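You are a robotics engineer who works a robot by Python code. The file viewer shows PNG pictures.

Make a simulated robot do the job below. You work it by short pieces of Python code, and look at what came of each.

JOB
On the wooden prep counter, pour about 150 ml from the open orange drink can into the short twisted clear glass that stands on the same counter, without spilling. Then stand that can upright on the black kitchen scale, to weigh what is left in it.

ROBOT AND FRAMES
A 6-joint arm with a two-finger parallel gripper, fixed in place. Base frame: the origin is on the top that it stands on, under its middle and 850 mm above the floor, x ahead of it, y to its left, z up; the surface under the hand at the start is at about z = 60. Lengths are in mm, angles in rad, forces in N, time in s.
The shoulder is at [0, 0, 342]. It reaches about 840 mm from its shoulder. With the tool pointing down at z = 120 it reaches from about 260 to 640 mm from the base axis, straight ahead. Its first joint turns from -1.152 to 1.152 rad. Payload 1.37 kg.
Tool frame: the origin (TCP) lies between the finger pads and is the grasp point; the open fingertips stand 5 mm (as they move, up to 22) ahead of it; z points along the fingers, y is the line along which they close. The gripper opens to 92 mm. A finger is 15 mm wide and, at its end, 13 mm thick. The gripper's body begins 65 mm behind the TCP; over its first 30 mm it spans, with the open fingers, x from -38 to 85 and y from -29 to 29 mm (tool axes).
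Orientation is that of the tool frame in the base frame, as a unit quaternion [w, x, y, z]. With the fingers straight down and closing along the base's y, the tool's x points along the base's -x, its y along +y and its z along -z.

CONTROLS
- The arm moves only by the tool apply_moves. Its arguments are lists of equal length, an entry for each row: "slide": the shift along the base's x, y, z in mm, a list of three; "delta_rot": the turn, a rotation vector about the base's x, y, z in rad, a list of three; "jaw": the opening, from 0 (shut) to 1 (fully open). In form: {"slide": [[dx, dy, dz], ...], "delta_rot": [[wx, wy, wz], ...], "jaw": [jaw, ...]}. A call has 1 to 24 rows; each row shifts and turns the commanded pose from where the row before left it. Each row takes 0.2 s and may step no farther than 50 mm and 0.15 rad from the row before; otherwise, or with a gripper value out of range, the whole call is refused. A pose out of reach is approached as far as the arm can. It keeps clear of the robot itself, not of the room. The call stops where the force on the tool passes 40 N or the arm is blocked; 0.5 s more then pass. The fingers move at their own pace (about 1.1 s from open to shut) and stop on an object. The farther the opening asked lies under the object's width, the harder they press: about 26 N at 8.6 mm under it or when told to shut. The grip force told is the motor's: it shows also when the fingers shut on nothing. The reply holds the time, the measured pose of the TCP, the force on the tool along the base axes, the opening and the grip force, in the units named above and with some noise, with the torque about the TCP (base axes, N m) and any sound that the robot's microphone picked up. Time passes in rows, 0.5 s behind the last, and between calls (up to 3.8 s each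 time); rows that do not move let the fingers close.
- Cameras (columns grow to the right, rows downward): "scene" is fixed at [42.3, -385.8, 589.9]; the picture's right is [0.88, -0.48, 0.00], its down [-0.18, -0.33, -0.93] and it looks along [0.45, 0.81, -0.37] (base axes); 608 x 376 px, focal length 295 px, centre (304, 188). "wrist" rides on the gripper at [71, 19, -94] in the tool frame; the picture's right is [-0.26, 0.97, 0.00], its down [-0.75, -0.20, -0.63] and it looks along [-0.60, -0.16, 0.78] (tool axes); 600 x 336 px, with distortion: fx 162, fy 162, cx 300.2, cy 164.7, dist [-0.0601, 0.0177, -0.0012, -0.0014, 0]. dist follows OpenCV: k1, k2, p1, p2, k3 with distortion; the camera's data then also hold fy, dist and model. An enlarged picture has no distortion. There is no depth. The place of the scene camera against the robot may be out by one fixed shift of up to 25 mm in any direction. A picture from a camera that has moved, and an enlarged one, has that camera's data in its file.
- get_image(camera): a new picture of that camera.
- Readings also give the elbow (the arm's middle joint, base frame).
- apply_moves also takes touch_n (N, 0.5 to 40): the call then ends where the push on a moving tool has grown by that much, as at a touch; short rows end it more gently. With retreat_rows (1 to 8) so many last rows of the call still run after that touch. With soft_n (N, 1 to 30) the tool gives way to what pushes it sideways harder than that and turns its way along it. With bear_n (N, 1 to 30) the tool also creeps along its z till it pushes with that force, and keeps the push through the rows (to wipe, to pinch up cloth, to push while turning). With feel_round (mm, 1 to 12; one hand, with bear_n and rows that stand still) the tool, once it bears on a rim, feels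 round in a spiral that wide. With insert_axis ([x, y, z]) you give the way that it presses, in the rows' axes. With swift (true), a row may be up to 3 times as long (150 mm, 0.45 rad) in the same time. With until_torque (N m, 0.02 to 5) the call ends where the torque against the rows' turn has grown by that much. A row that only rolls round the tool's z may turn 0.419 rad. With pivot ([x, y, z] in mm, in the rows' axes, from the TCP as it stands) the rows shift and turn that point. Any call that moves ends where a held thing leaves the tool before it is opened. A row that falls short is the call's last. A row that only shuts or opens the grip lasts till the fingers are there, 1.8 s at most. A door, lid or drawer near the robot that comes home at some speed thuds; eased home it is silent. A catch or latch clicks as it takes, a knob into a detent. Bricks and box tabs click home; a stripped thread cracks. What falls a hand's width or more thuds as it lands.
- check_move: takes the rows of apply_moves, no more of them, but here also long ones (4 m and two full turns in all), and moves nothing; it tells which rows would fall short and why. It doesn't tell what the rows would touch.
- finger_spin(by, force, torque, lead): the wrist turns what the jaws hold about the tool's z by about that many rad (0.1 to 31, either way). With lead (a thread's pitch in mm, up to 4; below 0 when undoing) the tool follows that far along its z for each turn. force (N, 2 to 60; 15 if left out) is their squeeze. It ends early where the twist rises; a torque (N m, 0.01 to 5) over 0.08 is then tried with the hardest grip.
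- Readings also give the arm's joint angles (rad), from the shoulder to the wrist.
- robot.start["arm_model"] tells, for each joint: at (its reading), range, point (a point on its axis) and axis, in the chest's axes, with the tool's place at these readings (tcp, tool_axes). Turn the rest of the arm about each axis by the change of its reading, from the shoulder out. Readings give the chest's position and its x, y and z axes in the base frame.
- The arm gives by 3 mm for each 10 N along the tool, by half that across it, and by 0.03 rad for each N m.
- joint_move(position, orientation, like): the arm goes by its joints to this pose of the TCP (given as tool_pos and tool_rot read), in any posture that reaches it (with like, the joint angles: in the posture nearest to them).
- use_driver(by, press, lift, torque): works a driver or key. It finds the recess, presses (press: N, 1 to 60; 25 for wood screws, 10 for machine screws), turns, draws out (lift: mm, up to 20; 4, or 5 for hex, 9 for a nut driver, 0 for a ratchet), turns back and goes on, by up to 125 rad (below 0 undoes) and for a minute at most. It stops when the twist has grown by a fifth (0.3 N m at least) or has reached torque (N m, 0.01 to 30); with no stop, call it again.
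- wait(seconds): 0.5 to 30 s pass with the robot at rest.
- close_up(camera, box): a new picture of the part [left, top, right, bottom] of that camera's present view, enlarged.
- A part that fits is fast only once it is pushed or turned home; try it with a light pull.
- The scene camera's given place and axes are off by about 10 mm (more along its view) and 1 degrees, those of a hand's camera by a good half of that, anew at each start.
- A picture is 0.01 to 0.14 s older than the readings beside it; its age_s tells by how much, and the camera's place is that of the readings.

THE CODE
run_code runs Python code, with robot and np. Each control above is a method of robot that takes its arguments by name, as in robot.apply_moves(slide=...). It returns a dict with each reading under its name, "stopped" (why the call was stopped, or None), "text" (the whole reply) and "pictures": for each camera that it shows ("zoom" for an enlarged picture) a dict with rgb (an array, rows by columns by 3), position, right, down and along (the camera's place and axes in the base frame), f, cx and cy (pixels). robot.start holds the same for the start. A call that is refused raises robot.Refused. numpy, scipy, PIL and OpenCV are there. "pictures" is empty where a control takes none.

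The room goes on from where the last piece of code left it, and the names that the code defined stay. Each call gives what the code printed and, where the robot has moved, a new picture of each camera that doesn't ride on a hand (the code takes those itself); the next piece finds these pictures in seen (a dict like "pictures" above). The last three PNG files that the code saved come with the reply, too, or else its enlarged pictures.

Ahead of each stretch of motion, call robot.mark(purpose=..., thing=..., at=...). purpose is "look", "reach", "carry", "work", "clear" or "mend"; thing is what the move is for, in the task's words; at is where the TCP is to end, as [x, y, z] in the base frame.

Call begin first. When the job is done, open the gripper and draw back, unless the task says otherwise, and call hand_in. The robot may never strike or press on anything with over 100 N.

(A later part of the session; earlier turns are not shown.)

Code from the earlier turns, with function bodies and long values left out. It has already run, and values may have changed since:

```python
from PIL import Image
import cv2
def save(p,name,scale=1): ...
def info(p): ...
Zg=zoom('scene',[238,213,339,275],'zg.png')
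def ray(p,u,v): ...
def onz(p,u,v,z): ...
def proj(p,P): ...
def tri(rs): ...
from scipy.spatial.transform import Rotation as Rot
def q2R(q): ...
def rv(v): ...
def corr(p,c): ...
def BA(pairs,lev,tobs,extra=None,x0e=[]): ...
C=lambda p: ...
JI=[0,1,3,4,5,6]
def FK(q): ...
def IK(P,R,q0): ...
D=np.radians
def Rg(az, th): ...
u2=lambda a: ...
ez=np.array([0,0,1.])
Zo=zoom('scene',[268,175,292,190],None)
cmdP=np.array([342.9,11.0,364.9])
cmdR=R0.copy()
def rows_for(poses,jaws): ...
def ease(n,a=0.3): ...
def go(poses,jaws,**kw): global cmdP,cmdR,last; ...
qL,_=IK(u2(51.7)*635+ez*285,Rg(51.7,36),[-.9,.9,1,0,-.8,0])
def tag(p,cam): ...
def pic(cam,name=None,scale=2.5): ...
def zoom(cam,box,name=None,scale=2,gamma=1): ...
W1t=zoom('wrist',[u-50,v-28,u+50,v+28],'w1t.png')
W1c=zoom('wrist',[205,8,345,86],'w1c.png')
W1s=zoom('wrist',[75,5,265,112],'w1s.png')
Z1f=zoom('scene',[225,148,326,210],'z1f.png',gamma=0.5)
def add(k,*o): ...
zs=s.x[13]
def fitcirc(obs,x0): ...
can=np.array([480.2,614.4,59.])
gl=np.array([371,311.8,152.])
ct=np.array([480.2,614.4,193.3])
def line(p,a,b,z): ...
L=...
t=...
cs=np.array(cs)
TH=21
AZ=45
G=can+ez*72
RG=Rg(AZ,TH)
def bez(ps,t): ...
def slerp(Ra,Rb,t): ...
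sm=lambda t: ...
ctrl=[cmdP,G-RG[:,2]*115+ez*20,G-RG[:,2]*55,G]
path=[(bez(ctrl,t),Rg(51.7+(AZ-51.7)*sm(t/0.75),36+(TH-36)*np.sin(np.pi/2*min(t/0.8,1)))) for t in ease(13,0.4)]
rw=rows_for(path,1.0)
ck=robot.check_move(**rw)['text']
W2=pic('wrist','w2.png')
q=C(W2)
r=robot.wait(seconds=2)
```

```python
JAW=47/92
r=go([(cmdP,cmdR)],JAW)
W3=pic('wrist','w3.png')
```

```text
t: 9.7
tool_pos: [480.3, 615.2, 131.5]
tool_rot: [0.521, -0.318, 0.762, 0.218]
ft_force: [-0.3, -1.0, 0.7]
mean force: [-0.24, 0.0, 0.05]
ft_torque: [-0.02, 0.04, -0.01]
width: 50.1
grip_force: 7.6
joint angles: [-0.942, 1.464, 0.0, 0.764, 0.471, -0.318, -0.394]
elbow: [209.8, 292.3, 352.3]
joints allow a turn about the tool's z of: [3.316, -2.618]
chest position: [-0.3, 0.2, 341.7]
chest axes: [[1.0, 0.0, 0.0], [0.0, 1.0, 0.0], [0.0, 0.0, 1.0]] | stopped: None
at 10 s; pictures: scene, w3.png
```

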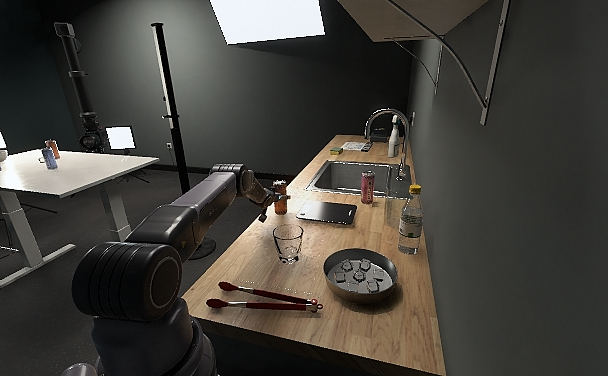

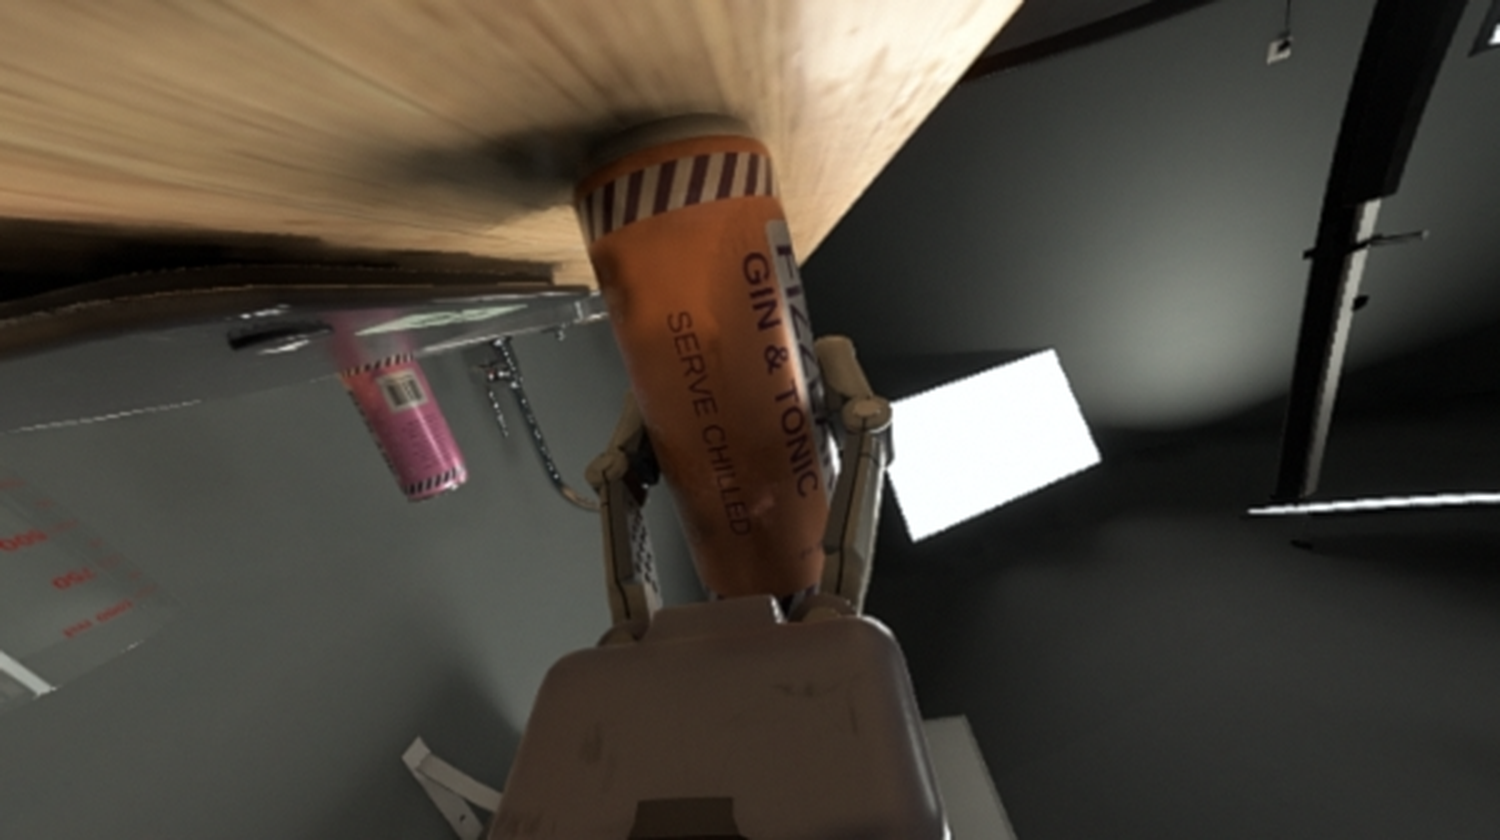

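```python
JAW=43.9/92
r=go([(cmdP,cmdR)],JAW)
Pg=np.array(r['tool_pos']);Rgm=q2R(r['tool_rot'])
assert 11<r['grip_force']<22
PD=-60;d=u2(PD)
Pp=gl-d*72+ez*50;Rp=Rg(PD+89,TH)
ctrl=[cmdP,cmdP+ez*60,Pp+u2(56)*90,Pp]
path=[(bez(ctrl,t),Rg(AZ+(PD+89-AZ)*sm((t-.3)/.7),TH)) for t in ease(17,0.45)]
rw=rows_for(path,JAW);print(np.linalg.norm(rw['slide'],axis=1))
ck=robot.check_move(**rw)['text'];print(ck);assert 'every row' in ck
robot.mark(purpose='carry',thing='open orange drink can',at=Pp.tolist())
r=go(path,JAW)
r=robot.wait(seconds=3);last=r;print(r['text']);full=r
W4=pic('wrist','w4.png')
Z4=zoom('scene',[205,175,335,275],'z4.png',gamma=0.7)
```

```text
t: 10.2
tool_pos: [480.3, 615.1, 131.5]
tool_rot: [0.521, -0.318, 0.762, 0.218]
ft_force: [-0.2, 0.0, 0.2]
mean force: [-0.3, -0.47, 0.08]
ft_torque: [0.01, 0.01, 0.0]
width: 49.7
grip_force: 16.6
joint angles: [-0.942, 1.464, 0.0, 0.766, 0.469, -0.318, -0.393]
elbow: [209.8, 292.3, 352.3]
joints allow a turn about the tool's z of: [3.316, -2.618]
chest position: [-0.3, 0.2, 341.7]
chest axes: [[1.0, 0.0, 0.0], [0.0, 1.0, 0.0], [0.0, 0.0, 1.0]] | stopped: None
[ 1.599  4.639  7.503 10.76  15.014 20.107 25.133 28.984 31.283 32.53  31.829 28.861 24.202 18.641 12.915  7.484  2.439]
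every row is in reach
t: 13.9
tool_pos: [335.6, 375.0, 202.9]
tool_rot: [0.548, -0.205, 0.798, 0.143]
ft_force: [0.1, 0.0, -1.5]
ft_torque: [0.01, 0.03, 0.01]
width: 49.7
grip_force: 16.4
joint angles: [-1.018, 0.864, 0.0, 2.225, 0.522, -1.159, -0.024]
elbow: [156.2, 250.5, 551.1]
joints allow a turn about the tool's z of: [2.967, -2.967]
chest position: [-0.3, 0.2, 341.7]
chest axes: [[1.0, 0.0, 0.0], [0.0, 1.0, 0.0], [0.0, 0.0, 1.0]] | stopped: None
t: 16.9
tool_pos: [335.5, 375.0, 202.6]
tool_rot: [0.547, -0.206, 0.799, 0.143]
ft_force: [0.5, -0.1, -2.1]
mean force: [-0.04, 0.13, -2.5]
ft_torque: [0.01, 0.02, 0.03]
width: 49.7
grip_force: 16.0
joint angles: [-1.018, 0.866, 0.0, 2.224, 0.522, -1.159, -0.024]
elbow: [156.2, 250.5, 551.1]
chest position: [-0.3, 0.2, 341.7]
chest axes: [[1.0, 0.0, 0.0], [0.0, 1.0, 0.0], [0.0, 0.0, 1.0]]
at 17 s; pictures: scene, w4.png, z4.png
```

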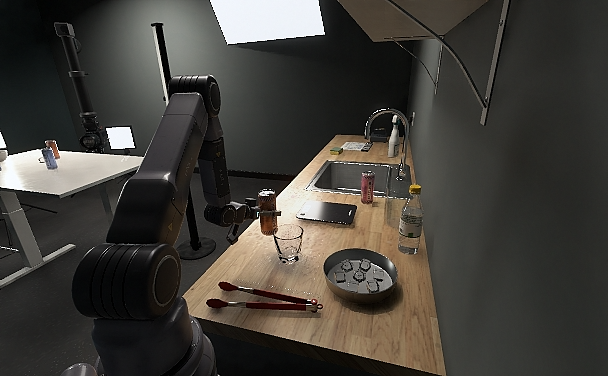

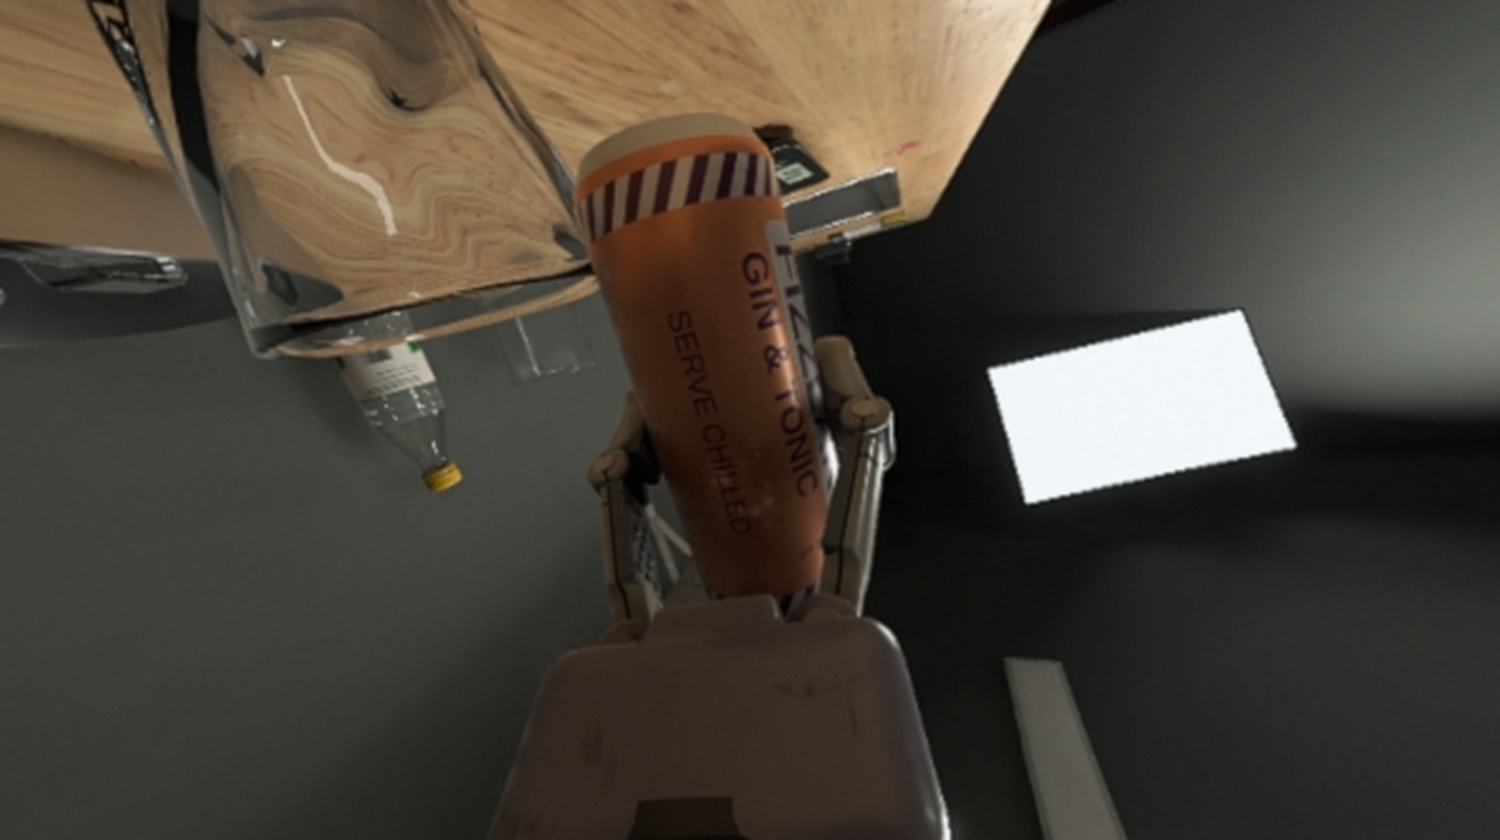

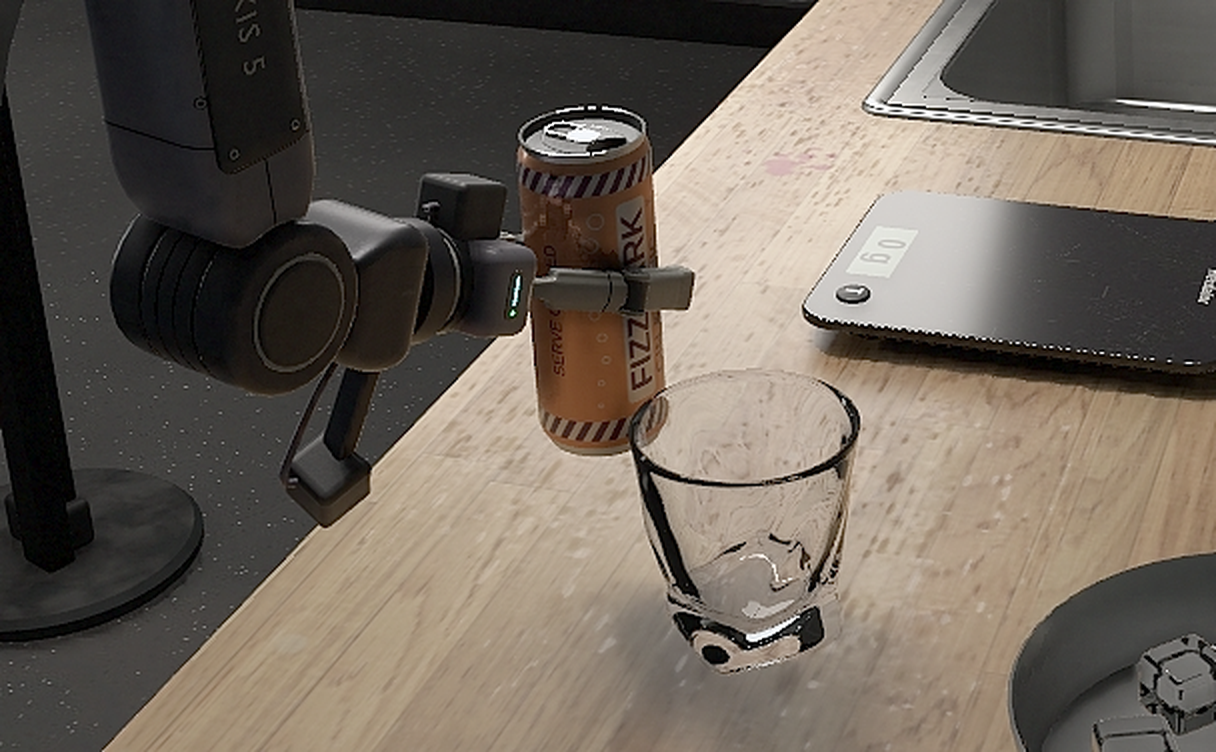

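```python
Zg2=zoom('scene',[238,213,339,275],None)
a=cv2.cvtColor(Zg['rgb'],cv2.COLOR_RGB2GRAY).astype(np.float32);b=cv2.cvtColor(Zg2['rgb'],cv2.COLOR_RGB2GRAY).astype(np.float32)
print(cv2.phaseCorrelate(a[140:330,200:410],b[140:330,200:410]))
b2=b*a[200:].mean()/b[200:].mean()
save({'rgb':np.clip(np.stack([a,b2,b2],2)*1.4,0,255).astype(np.uint8)},'diff.png',2)
Z4t=zoom('scene',[245,180,290,206],'z4t.png')
# overlay glass rim on wrist view
def overlay(p,name,curves,scale=2.5):
    im=cv2.resize(p['rgb'],None,fx=scale,fy=scale,interpolation=cv2.INTER_CUBIC)
    for c in curves:
        for u,v in proj(C(p),c): 
            if abs(u)<5000 and abs(v)<5000: cv2.circle(im,(int(u*scale),int(v*scale)),2,(0,255,0),-1)
    Image.fromarray(im).save(name)
aa=np.linspace(0,2*np.pi,48,endpoint=False);circ=np.stack([np.cos(aa),np.sin(aa),0*aa],1)
overlay(W4,'ov.png',[gl+45.8*circ])
# volume held against tilt
def held(t,R=25.7,Hl=126,ro=19.):
    x=np.linspace(-R,R,801);w=2*np.sqrt(np.maximum(R*R-x*x,0))
    z=np.linspace(0,Hl,800);X,Zz=np.meshgrid(x,z)
    m=((Zz-Hl)*np.cos(D(t))-(X-ro)*np.sin(D(t)))<0
    return (m*w).sum()*(x[1]-x[0])*(z[1]-z[0])/1000
for t in (0,20,30,40,50,60,65,70,73,76,78,80,82,85,90): print(t,round(held(t)),round(held(t,ro=25,Hl=130)))
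```

```text
((0.0073636805060459665, -0.0957825866436508), 0.9114336847891042)
0 261 270
20 247 251
30 239 240
40 228 226
50 214 208
60 193 180
65 176 159
70 152 128
73 132 105
76 111 82
78 97 67
80 82 53
82 68 39
85 48 21
90 20 1
at 17 s; pictures: diff.png, z4t.png, ov.png
```

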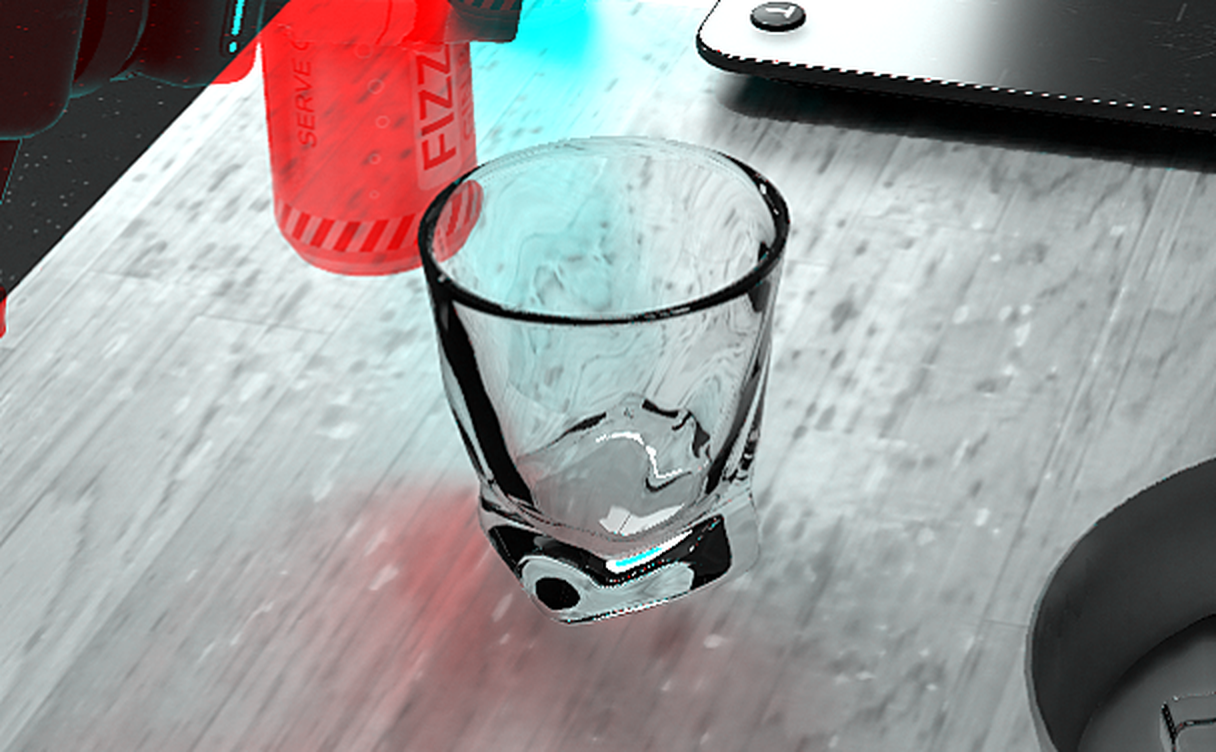

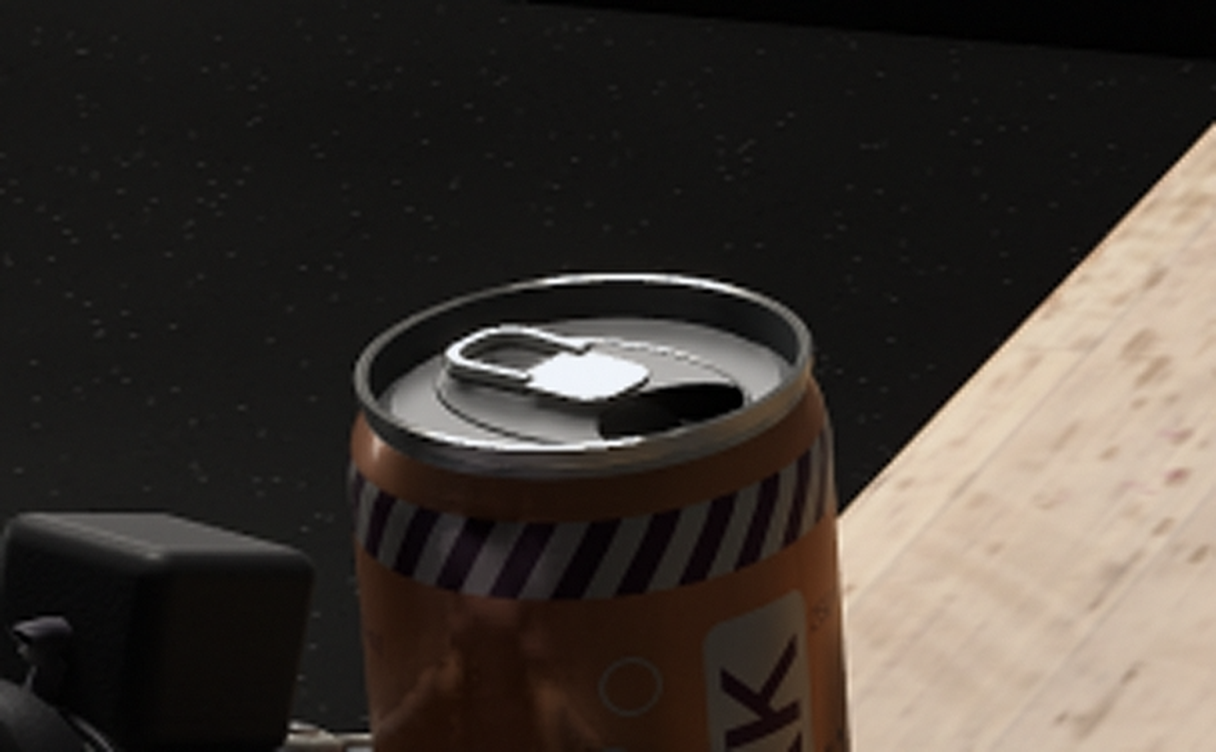

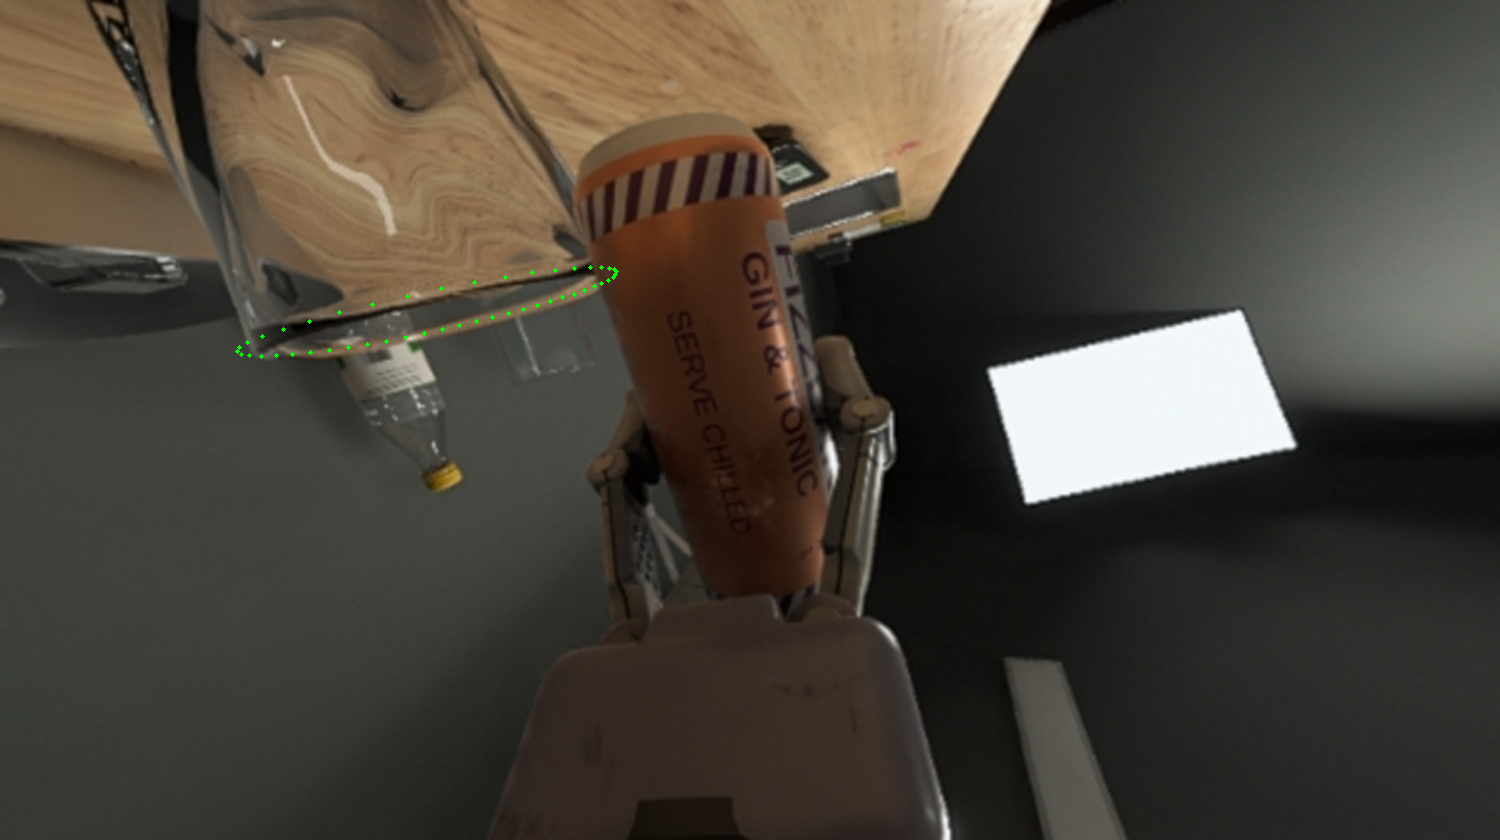

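```python
r=robot.wait(seconds=4);last=r;print(r['mean force'],r['tool_pos']);full2=r
from scipy.interpolate import PchipInterpolator as PC
ct4=onz(C(Z4t),586/2,362/2,202.6+61.9);print('top',ct4)
t_=onz(C(Z4t),672/2,415/2,ct4[2]-4)-ct4;print(t_,np.degrees(np.arctan2(t_[1],t_[0])))
TT=[0,12,25,35,45,60,72,80,90]
fs=PC(TT,[-47,-33,-21,-18,-17,-16,-15,-15,-15]);fh=PC(TT,[112,105,92,80,68,50,39,33,28])
def pourpose(t):
    M=rv(np.cross(ez,d)*D(t));lip=gl+d*fs(t)+ez*fh(t)
    return lip-M@(ez*62+d*25),M@Rp
def boxpts(x,y,z,n=7): return np.array(np.meshgrid(np.linspace(*x,n),np.linspace(*y,n),np.linspace(*z,n))).reshape(3,-1).T
parts={'finger':boxpts((-9,9),(-40,-25),(-20,19)),'hub':boxpts((-11,11),(-45,-25),(-30,-12)),'link':boxpts((-10,10),(-40,-15),(-65,-25)),'body':boxpts((-40,40),(-38,38),(-130,-65)),'cam':boxpts((60,98),(0,42),(-128,-85)),'wrist':boxpts((-50,50),(-50,50),(-240,-130))}
a2=np.linspace(0,2*np.pi,120);c2=np.stack([np.cos(a2),np.sin(a2),0*a2],1)
parts['can']=np.concatenate([(26*c2+ez*h)@Rp for h in np.linspace(-72,62,68)])
from scipy.spatial import cKDTree
gt=cKDTree(np.concatenate([gl+(46-k*0.1)*c2-ez*k for k in range(0,90,3)]))
q=np.array(r['joint angles'])[JI]
for t in (0,2,5,10,18,25,35,45,52,60,72,80,86):
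    P,R=pourpose(t);q,e=IK(P,R,q)
    print(t,round((P-gl)@d,1),round(P[2],1),q,{k:round(float(gt.query(P+v@R.T)[0].min())) for k,v in parts.items()})
```

```text
[-0.07, 0.01, -2.57] [335.5, 375.0, 202.6]
top [333.473 369.745 264.5  ]
[ 5.774 -9.791 -4.   ] -59.47128586677194
0 -72.0 202.0 [-1.018  0.864  2.229  0.522 -1.162 -0.026] {'finger': 35, 'hub': 44, 'link': 50, 'body': 52, 'cam': 83, 'wrist': 108, 'can': 0}
2 -71.6 202.1 [-1.011  0.863  2.234  0.5   -1.165  0.015] {'finger': 34, 'hub': 43, 'link': 48, 'body': 51, 'cam': 83, 'wrist': 108, 'can': 2}
5 -71.1 202.0 [-1.     0.862  2.241  0.467 -1.17   0.075] {'finger': 32, 'hub': 41, 'link': 46, 'body': 50, 'cam': 83, 'wrist': 106, 'can': 3}
10 -70.5 201.7 [-0.982  0.863  2.252  0.413 -1.183  0.175] {'finger': 29, 'hub': 38, 'link': 43, 'body': 48, 'cam': 84, 'wrist': 105, 'can': 7}
18 -69.5 200.4 [-0.953  0.872  2.266  0.328 -1.214  0.334] {'finger': 23, 'hub': 32, 'link': 36, 'body': 46, 'cam': 86, 'wrist': 102, 'can': 11}
25 -69.9 198.4 [-0.931  0.886  2.273  0.261 -1.249  0.469] {'finger': 16, 'hub': 24, 'link': 29, 'body': 45, 'cam': 87, 'wrist': 98, 'can': 15}
35 -74.0 195.6 [-0.912  0.912  2.274  0.183 -1.307  0.654] {'finger': 10, 'hub': 13, 'link': 21, 'body': 43, 'cam': 92, 'wrist': 93, 'can': 22}
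45 -78.5 193.8 [-0.897  0.941  2.272  0.118 -1.373  0.832] {'finger': 13, 'hub': 10, 'link': 18, 'body': 41, 'cam': 98, 'wrist': 87, 'can': 27}
52 -80.8 192.8 [-0.887  0.963  2.269  0.078 -1.425  0.952] {'finger': 14, 'hub': 10, 'link': 18, 'body': 38, 'cam': 101, 'wrist': 82, 'can': 28}
60 -82.2 192.7 [-0.874  0.988  2.264  0.036 -1.487  1.085] {'finger': 13, 'hub': 9, 'link': 16, 'body': 33, 'cam': 104, 'wrist': 75, 'can': 27}
72 -81.7 195.6 [-0.853  1.02   2.259 -0.016 -1.582  1.28 ] {'finger': 15, 'hub': 10, 'link': 15, 'body': 26, 'cam': 107, 'wrist': 66, 'can': 27}
80 -80.4 198.9 [-0.84   1.04   2.255 -0.042 -1.646  1.407] {'finger': 18, 'hub': 13, 'link': 17, 'body': 21, 'cam': 110, 'wrist': 62, 'can': 26}
86 -78.6 202.3 [-0.831  1.051  2.253 -0.058 -1.692  1.502] {'finger': 20, 'hub': 16, 'link': 19, 'body': 18, 'cam': 111, 'wrist': 60, 'can': 26}
at 21 s; pictures: scene
```

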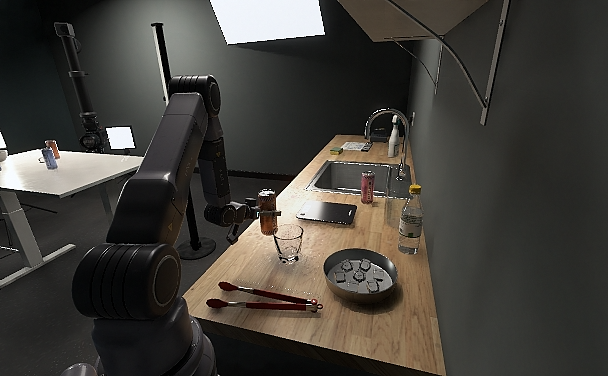

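```python
fh=PC(TT,[112,108,94,81,68,50,39,33,28])
ts=PC([0,1,2,4,7,10,16,24],[0,1.5,5,16,33,44,54,63])(np.arange(1,25));print(ts)
path=[pourpose(t) for t in ts]
ck=robot.check_move(**rows_for(path,JAW))['text'];print(ck);assert 'every row' in ck
robot.mark(purpose='work',thing='pour from the orange can into the short twisted clear glass',at=pourpose(77)[0].tolist())
r=go(path,JAW)
Za=zoom('scene',[230,190,350,272],'pa.png',gamma=0.7)
r=go([pourpose(t) for t in np.linspace(63,71,11)[1:]],JAW);tilt=71
Wa=pic('wrist','pb.png')
for i in range(2):
    r=robot.wait(seconds=1.5);last=r;print(r['t'],r['mean force'])
Zb2=zoom('scene',[230,190,350,272],'pc.png',gamma=0.7)
```

```text
[ 1.5    5.    10.15  16.    21.896 27.853 33.    37.299 41.075 44.    46.213 48.116 49.777 51.265 52.65  54.    55.336 56.626 57.863 59.04  60.15  61.185
 62.137 63.   ]
every row is in reach
t: 26.0
tool_pos: [330.7, 384.3, 192.7]
tool_rot: [0.354, 0.109, 0.758, 0.537]
ft_force: [-0.6, 0.0, -1.9]
ft_torque: [-0.01, -0.03, -0.03]
width: 49.7
grip_force: 16.7
joint angles: [-0.871, 1.002, 0.0, 2.258, 0.024, -1.517, 1.133]
elbow: [204.7, 241.1, 508.8]
joints allow a turn about the tool's z of: [1.745, -4.014]
chest position: [-0.3, 0.2, 341.7]
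chest axes: [[1.0, 0.0, 0.0], [0.0, 1.0, 0.0], [0.0, 0.0, 1.0]] | stopped: None
t: 29.0
tool_pos: [328.5, 383.4, 196.0]
tool_rot: [0.319, 0.148, 0.737, 0.577]
ft_force: [-0.3, 0.0, -2.6]
ft_torque: [-0.03, -0.01, -0.01]
width: 49.7
grip_force: 16.3
joint angles: [-0.859, 1.016, 0.0, 2.26, -0.009, -1.574, 1.262]
elbow: [210.0, 244.0, 504.3]
joints allow a turn about the tool's z of: [1.745, -4.189]
chest position: [-0.3, 0.2, 341.7]
chest axes: [[1.0, 0.0, 0.0], [0.0, 1.0, 0.0], [0.0, 0.0, 1.0]] | stopped: None
31.3 [0.23, -0.02, -1.98]
32.8 [-0.01, 0.01, -1.68]
at 33 s; pictures: scene, pa.png, pb.png, pc.png
```

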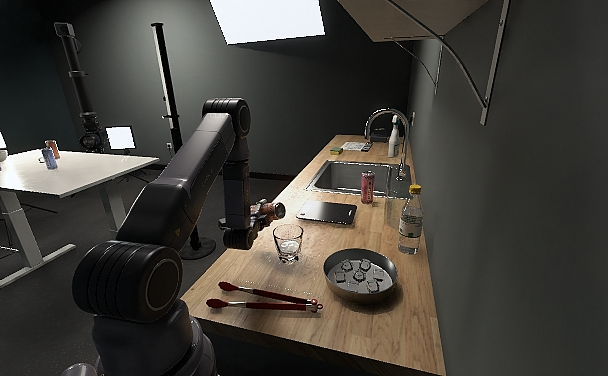

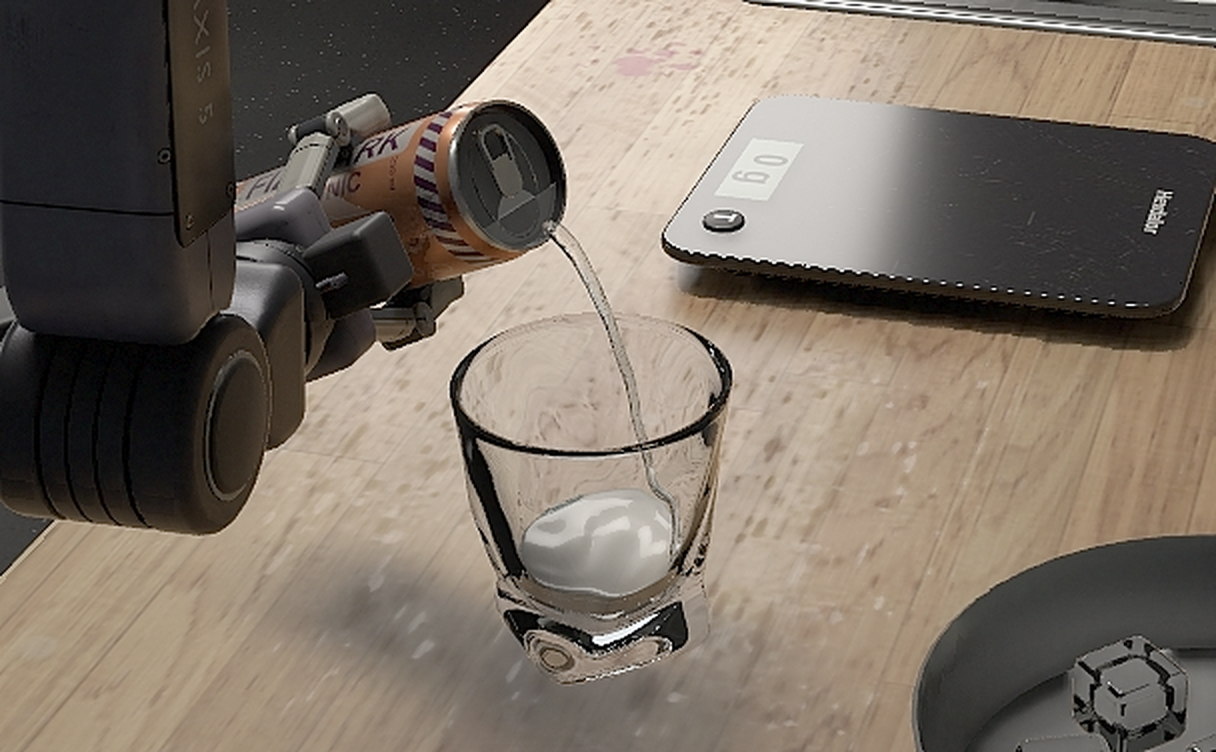

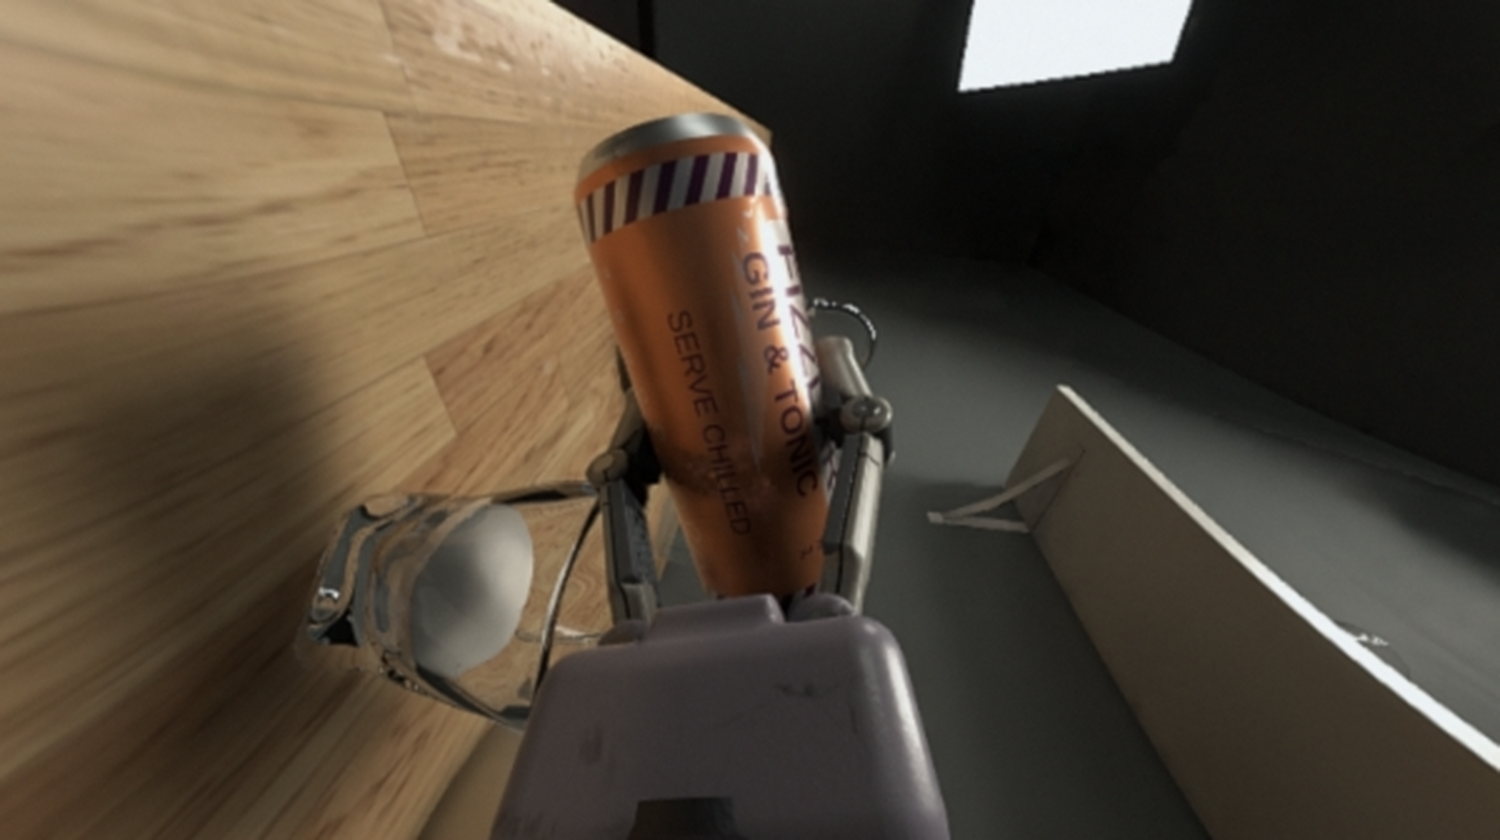

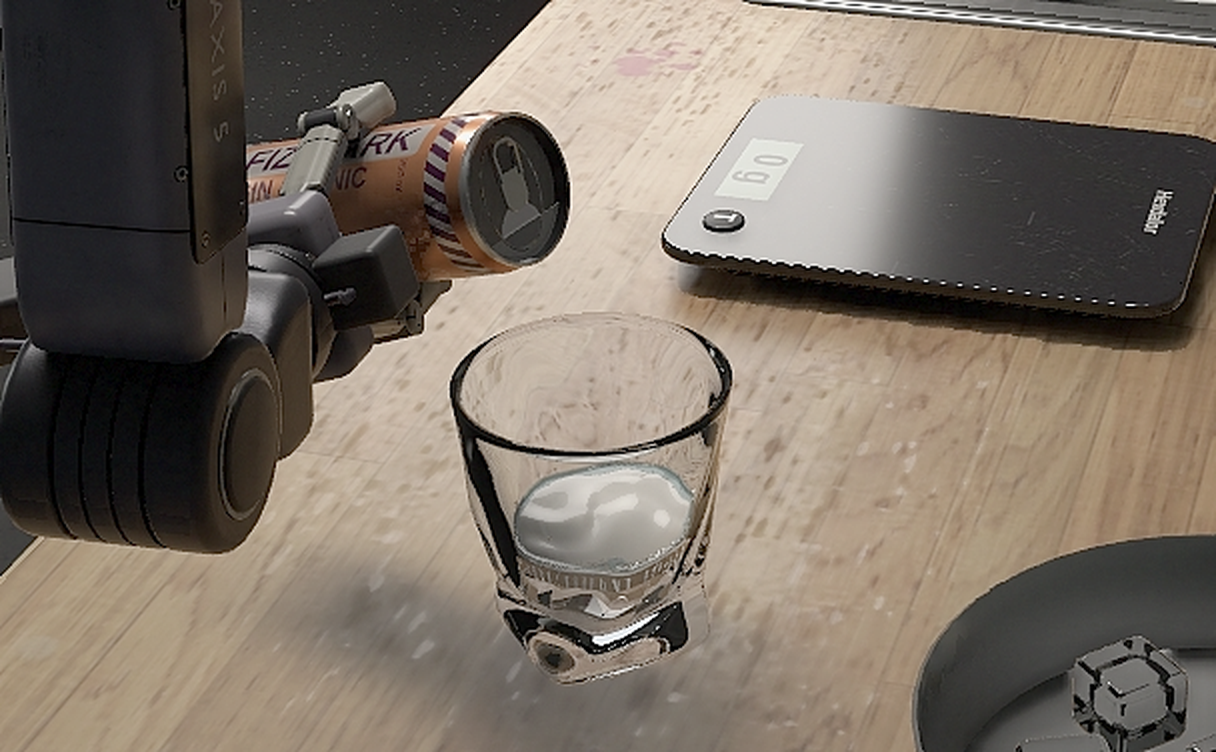

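```python
for i in range(2):
    r=robot.wait(seconds=2);last=r;print(r['t'],r['mean force'])
Zb3=zoom('scene',[238,197,339,270],'pc.png',gamma=0.7)
Wb=zoom('wrist',[100,175,260,305],'pd.png')
```

```text
34.8 [0.14, 0.06, -1.83]
36.8 [0.03, 0.05, -1.85]
at 37 s; pictures: scene, pc.png, pd.png
```

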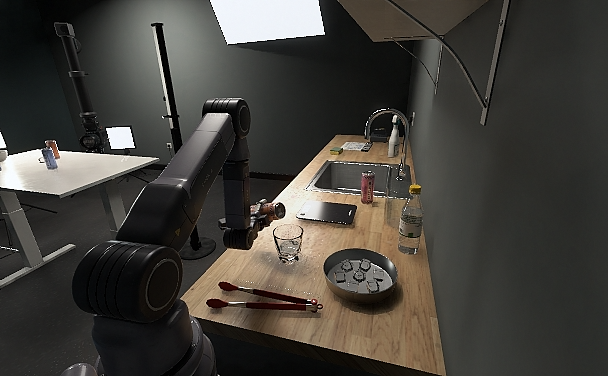

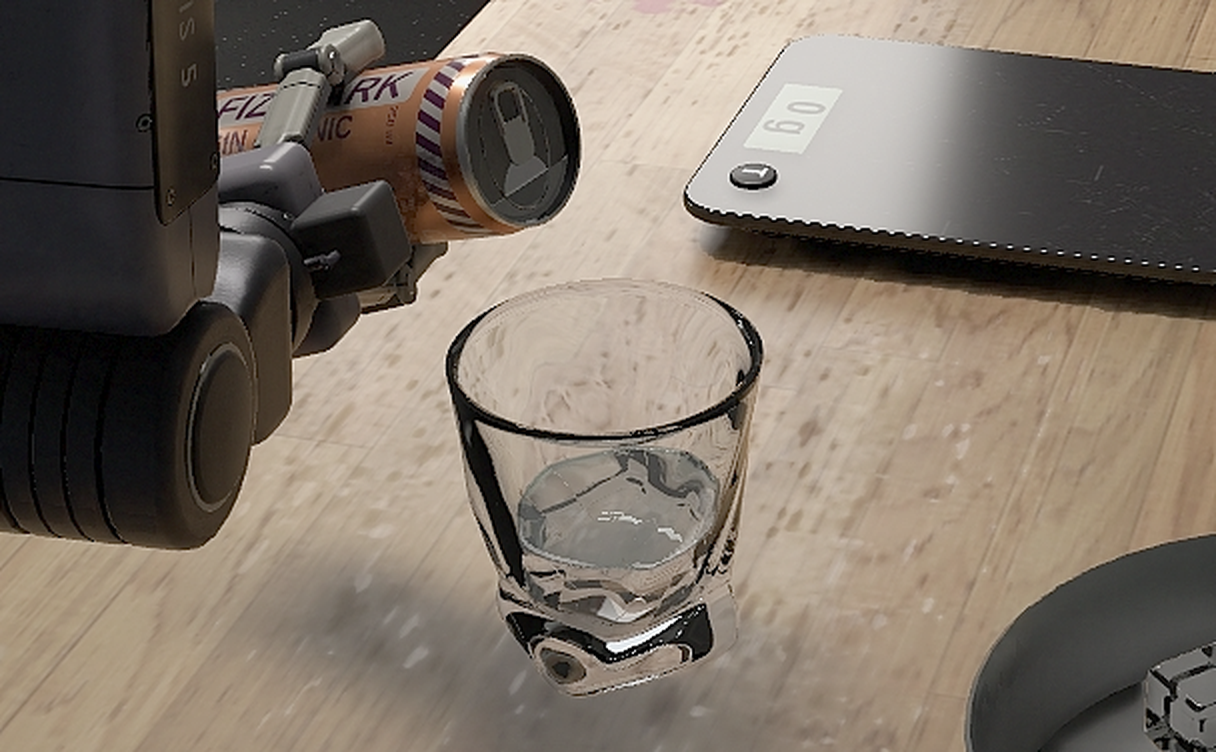

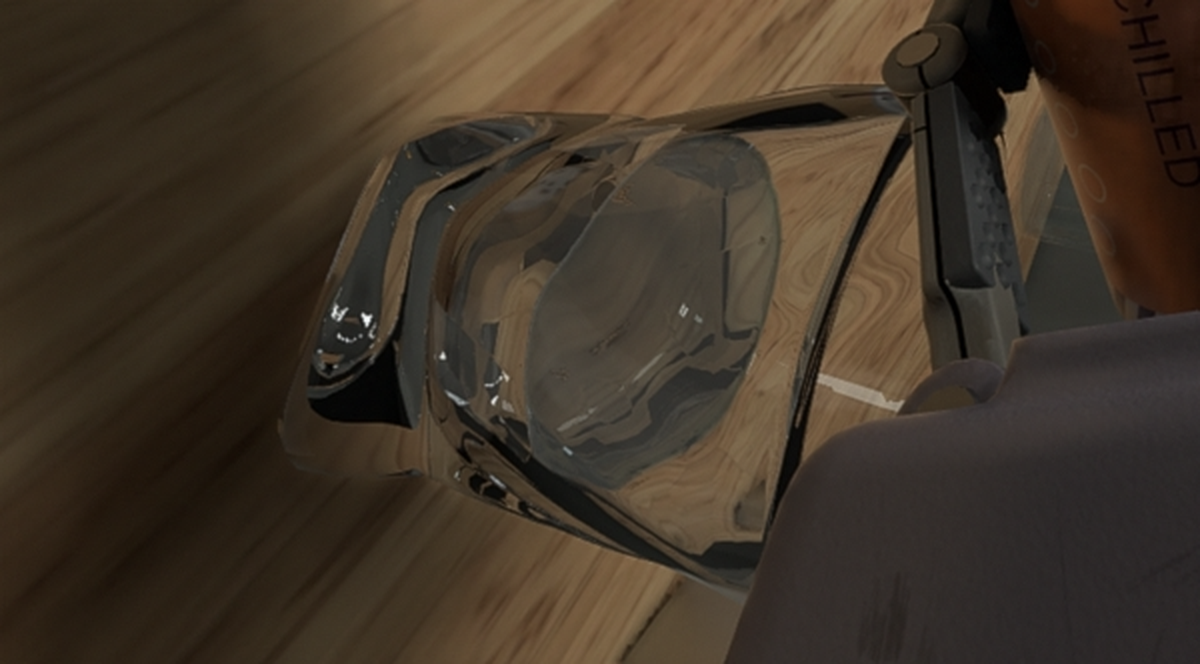

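```python
print([(t,round(held(t,ro=14.3))) for t in (71,76,78,80,81,82,83,84)])
print('level',tri([ray(C(Zb3),620/2,510/2),ray(C(Wb),655/2,315/2)]))
fs=PC(TT,[-47,-33,-21,-18,-17,-16,-15,-17,-18])
r=go([pourpose(t) for t in PC([0,4,18],[71,74,80])(np.arange(1,19))],JAW);tilt=80
Za=zoom('scene',[238,197,339,270],'pa.png',gamma=0.7)
for i in range(3):
    r=robot.wait(seconds=2);last=r;print(r['t'],r['mean force'])
Zb4=zoom('scene',[238,197,339,270],'pc.png',gamma=0.7)
Wb4=zoom('wrist',[100,175,260,305],'pd.png')
```

```text
[(71, 171), (76, 139), (78, 125), (80, 111), (81, 104), (82, 97), (83, 89), (84, 82)]
level (array([371.61 , 308.717, 100.238]), [1.3931944268601937, 1.3931944268601304])
t: 40.5
tool_pos: [329.7, 384.3, 199.0]
tool_rot: [0.279, 0.193, 0.71, 0.617]
ft_force: [0.3, -0.3, -1.3]
ft_torque: [0.01, 0.0, 0.01]
width: 49.7
grip_force: 16.3
joint angles: [-0.85, 1.038, 0.0, 2.251, -0.033, -1.637, 1.405]
elbow: [215.2, 245.9, 498.6]
joints allow a turn about the tool's z of: [1.571, -4.363]
chest position: [-0.3, 0.2, 341.7]
chest axes: [[1.0, 0.0, 0.0], [0.0, 1.0, 0.0], [0.0, 0.0, 1.0]] | stopped: None
43.4 [-0.05, 0.13, -1.37]
45.4 [-0.11, 0.09, -1.14]
47.4 [-0.04, -0.19, -1.13]
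at 47 s; pictures: scene, pa.png, pc.png, pd.png
```

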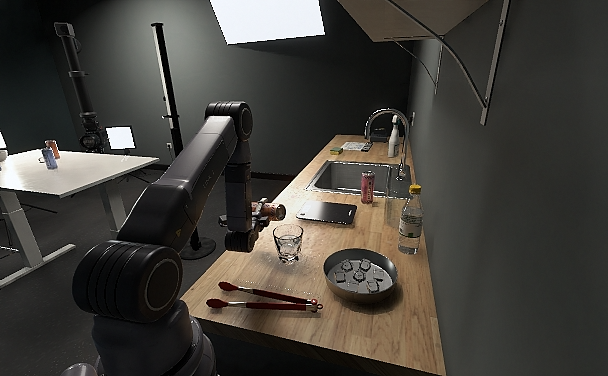

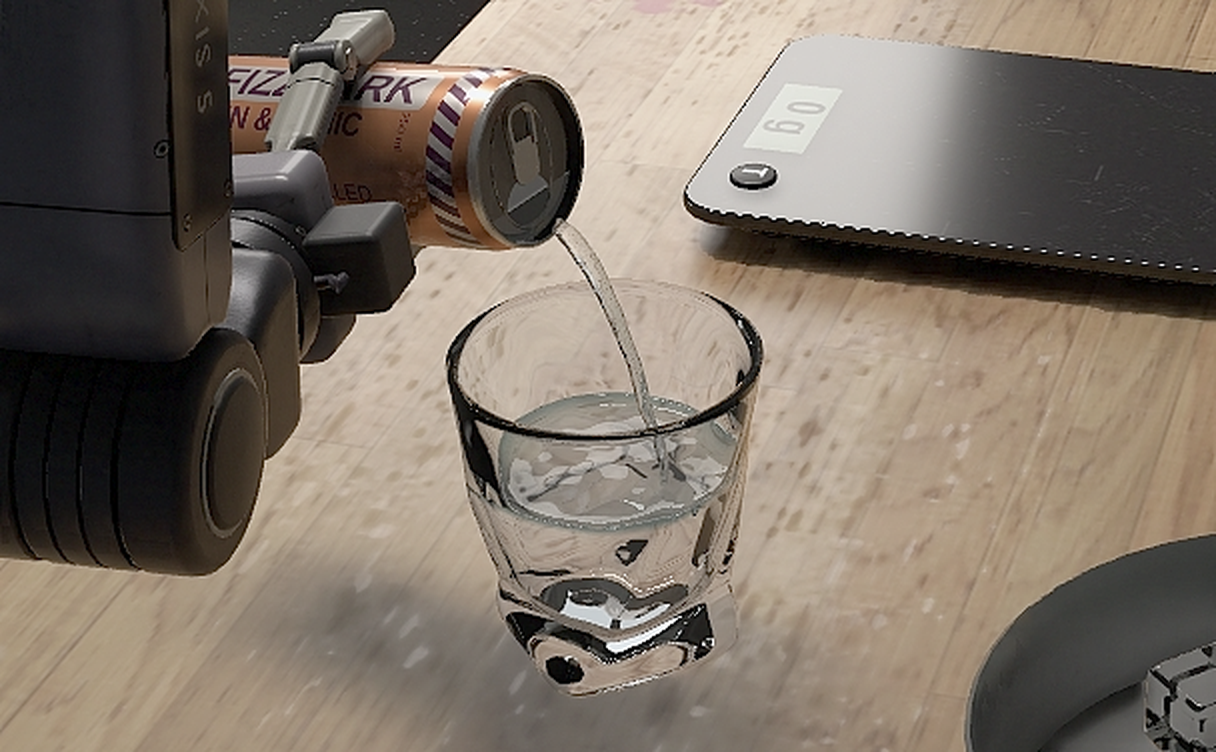

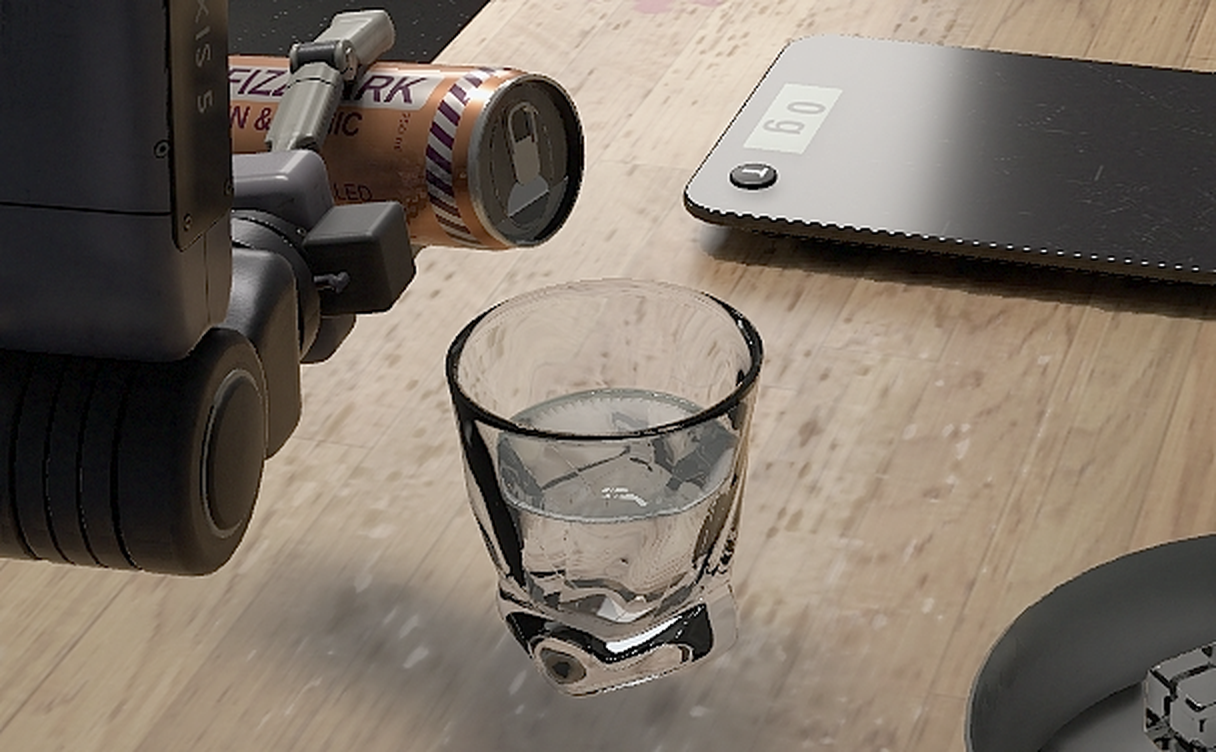

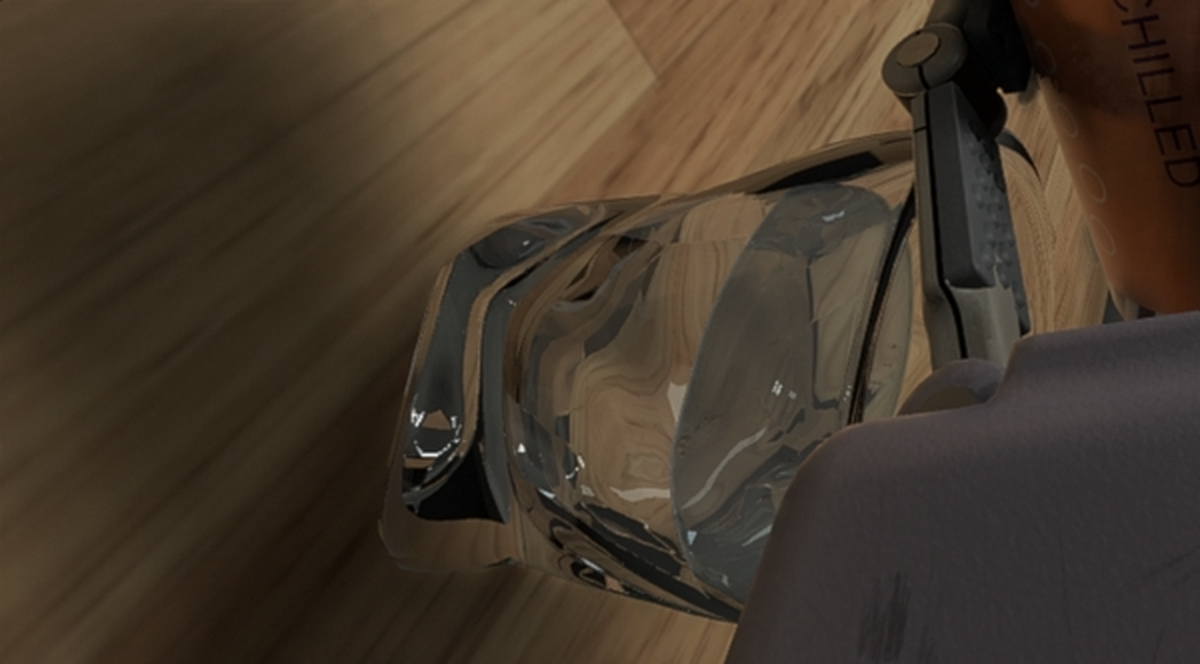

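```python
r=go([pourpose(t) for t in (80.7,81.4,82)],JAW);tilt=82
Za=zoom('scene',[238,197,339,270],'pa.png',gamma=0.7)
for sec in (1.5,4):
    r=robot.wait(seconds=sec);last=r;print(r['t'],r['mean force'])
Zb5=zoom('scene',[238,197,339,270],'pc.png',gamma=0.7)
```

```text
t: 48.1
tool_pos: [330.9, 384.0, 200.6]
tool_rot: [0.271, 0.2, 0.702, 0.628]
ft_force: [-0.2, 0.5, -1.0]
ft_torque: [-0.02, 0.0, 0.01]
width: 49.7
grip_force: 16.4
joint angles: [-0.846, 1.042, 0.0, 2.25, -0.038, -1.655, 1.436]
elbow: [213.9, 242.1, 497.2]
joints allow a turn about the tool's z of: [1.571, -4.363]
chest position: [-0.3, 0.2, 341.7]
chest axes: [[1.0, 0.0, 0.0], [0.0, 1.0, 0.0], [0.0, 0.0, 1.0]] | stopped: None
50.5 [-0.09, -0.07, -0.89]
54.5 [-0.23, 0.01, -1.12]
at 54 s; pictures: scene, pa.png, pc.png
```

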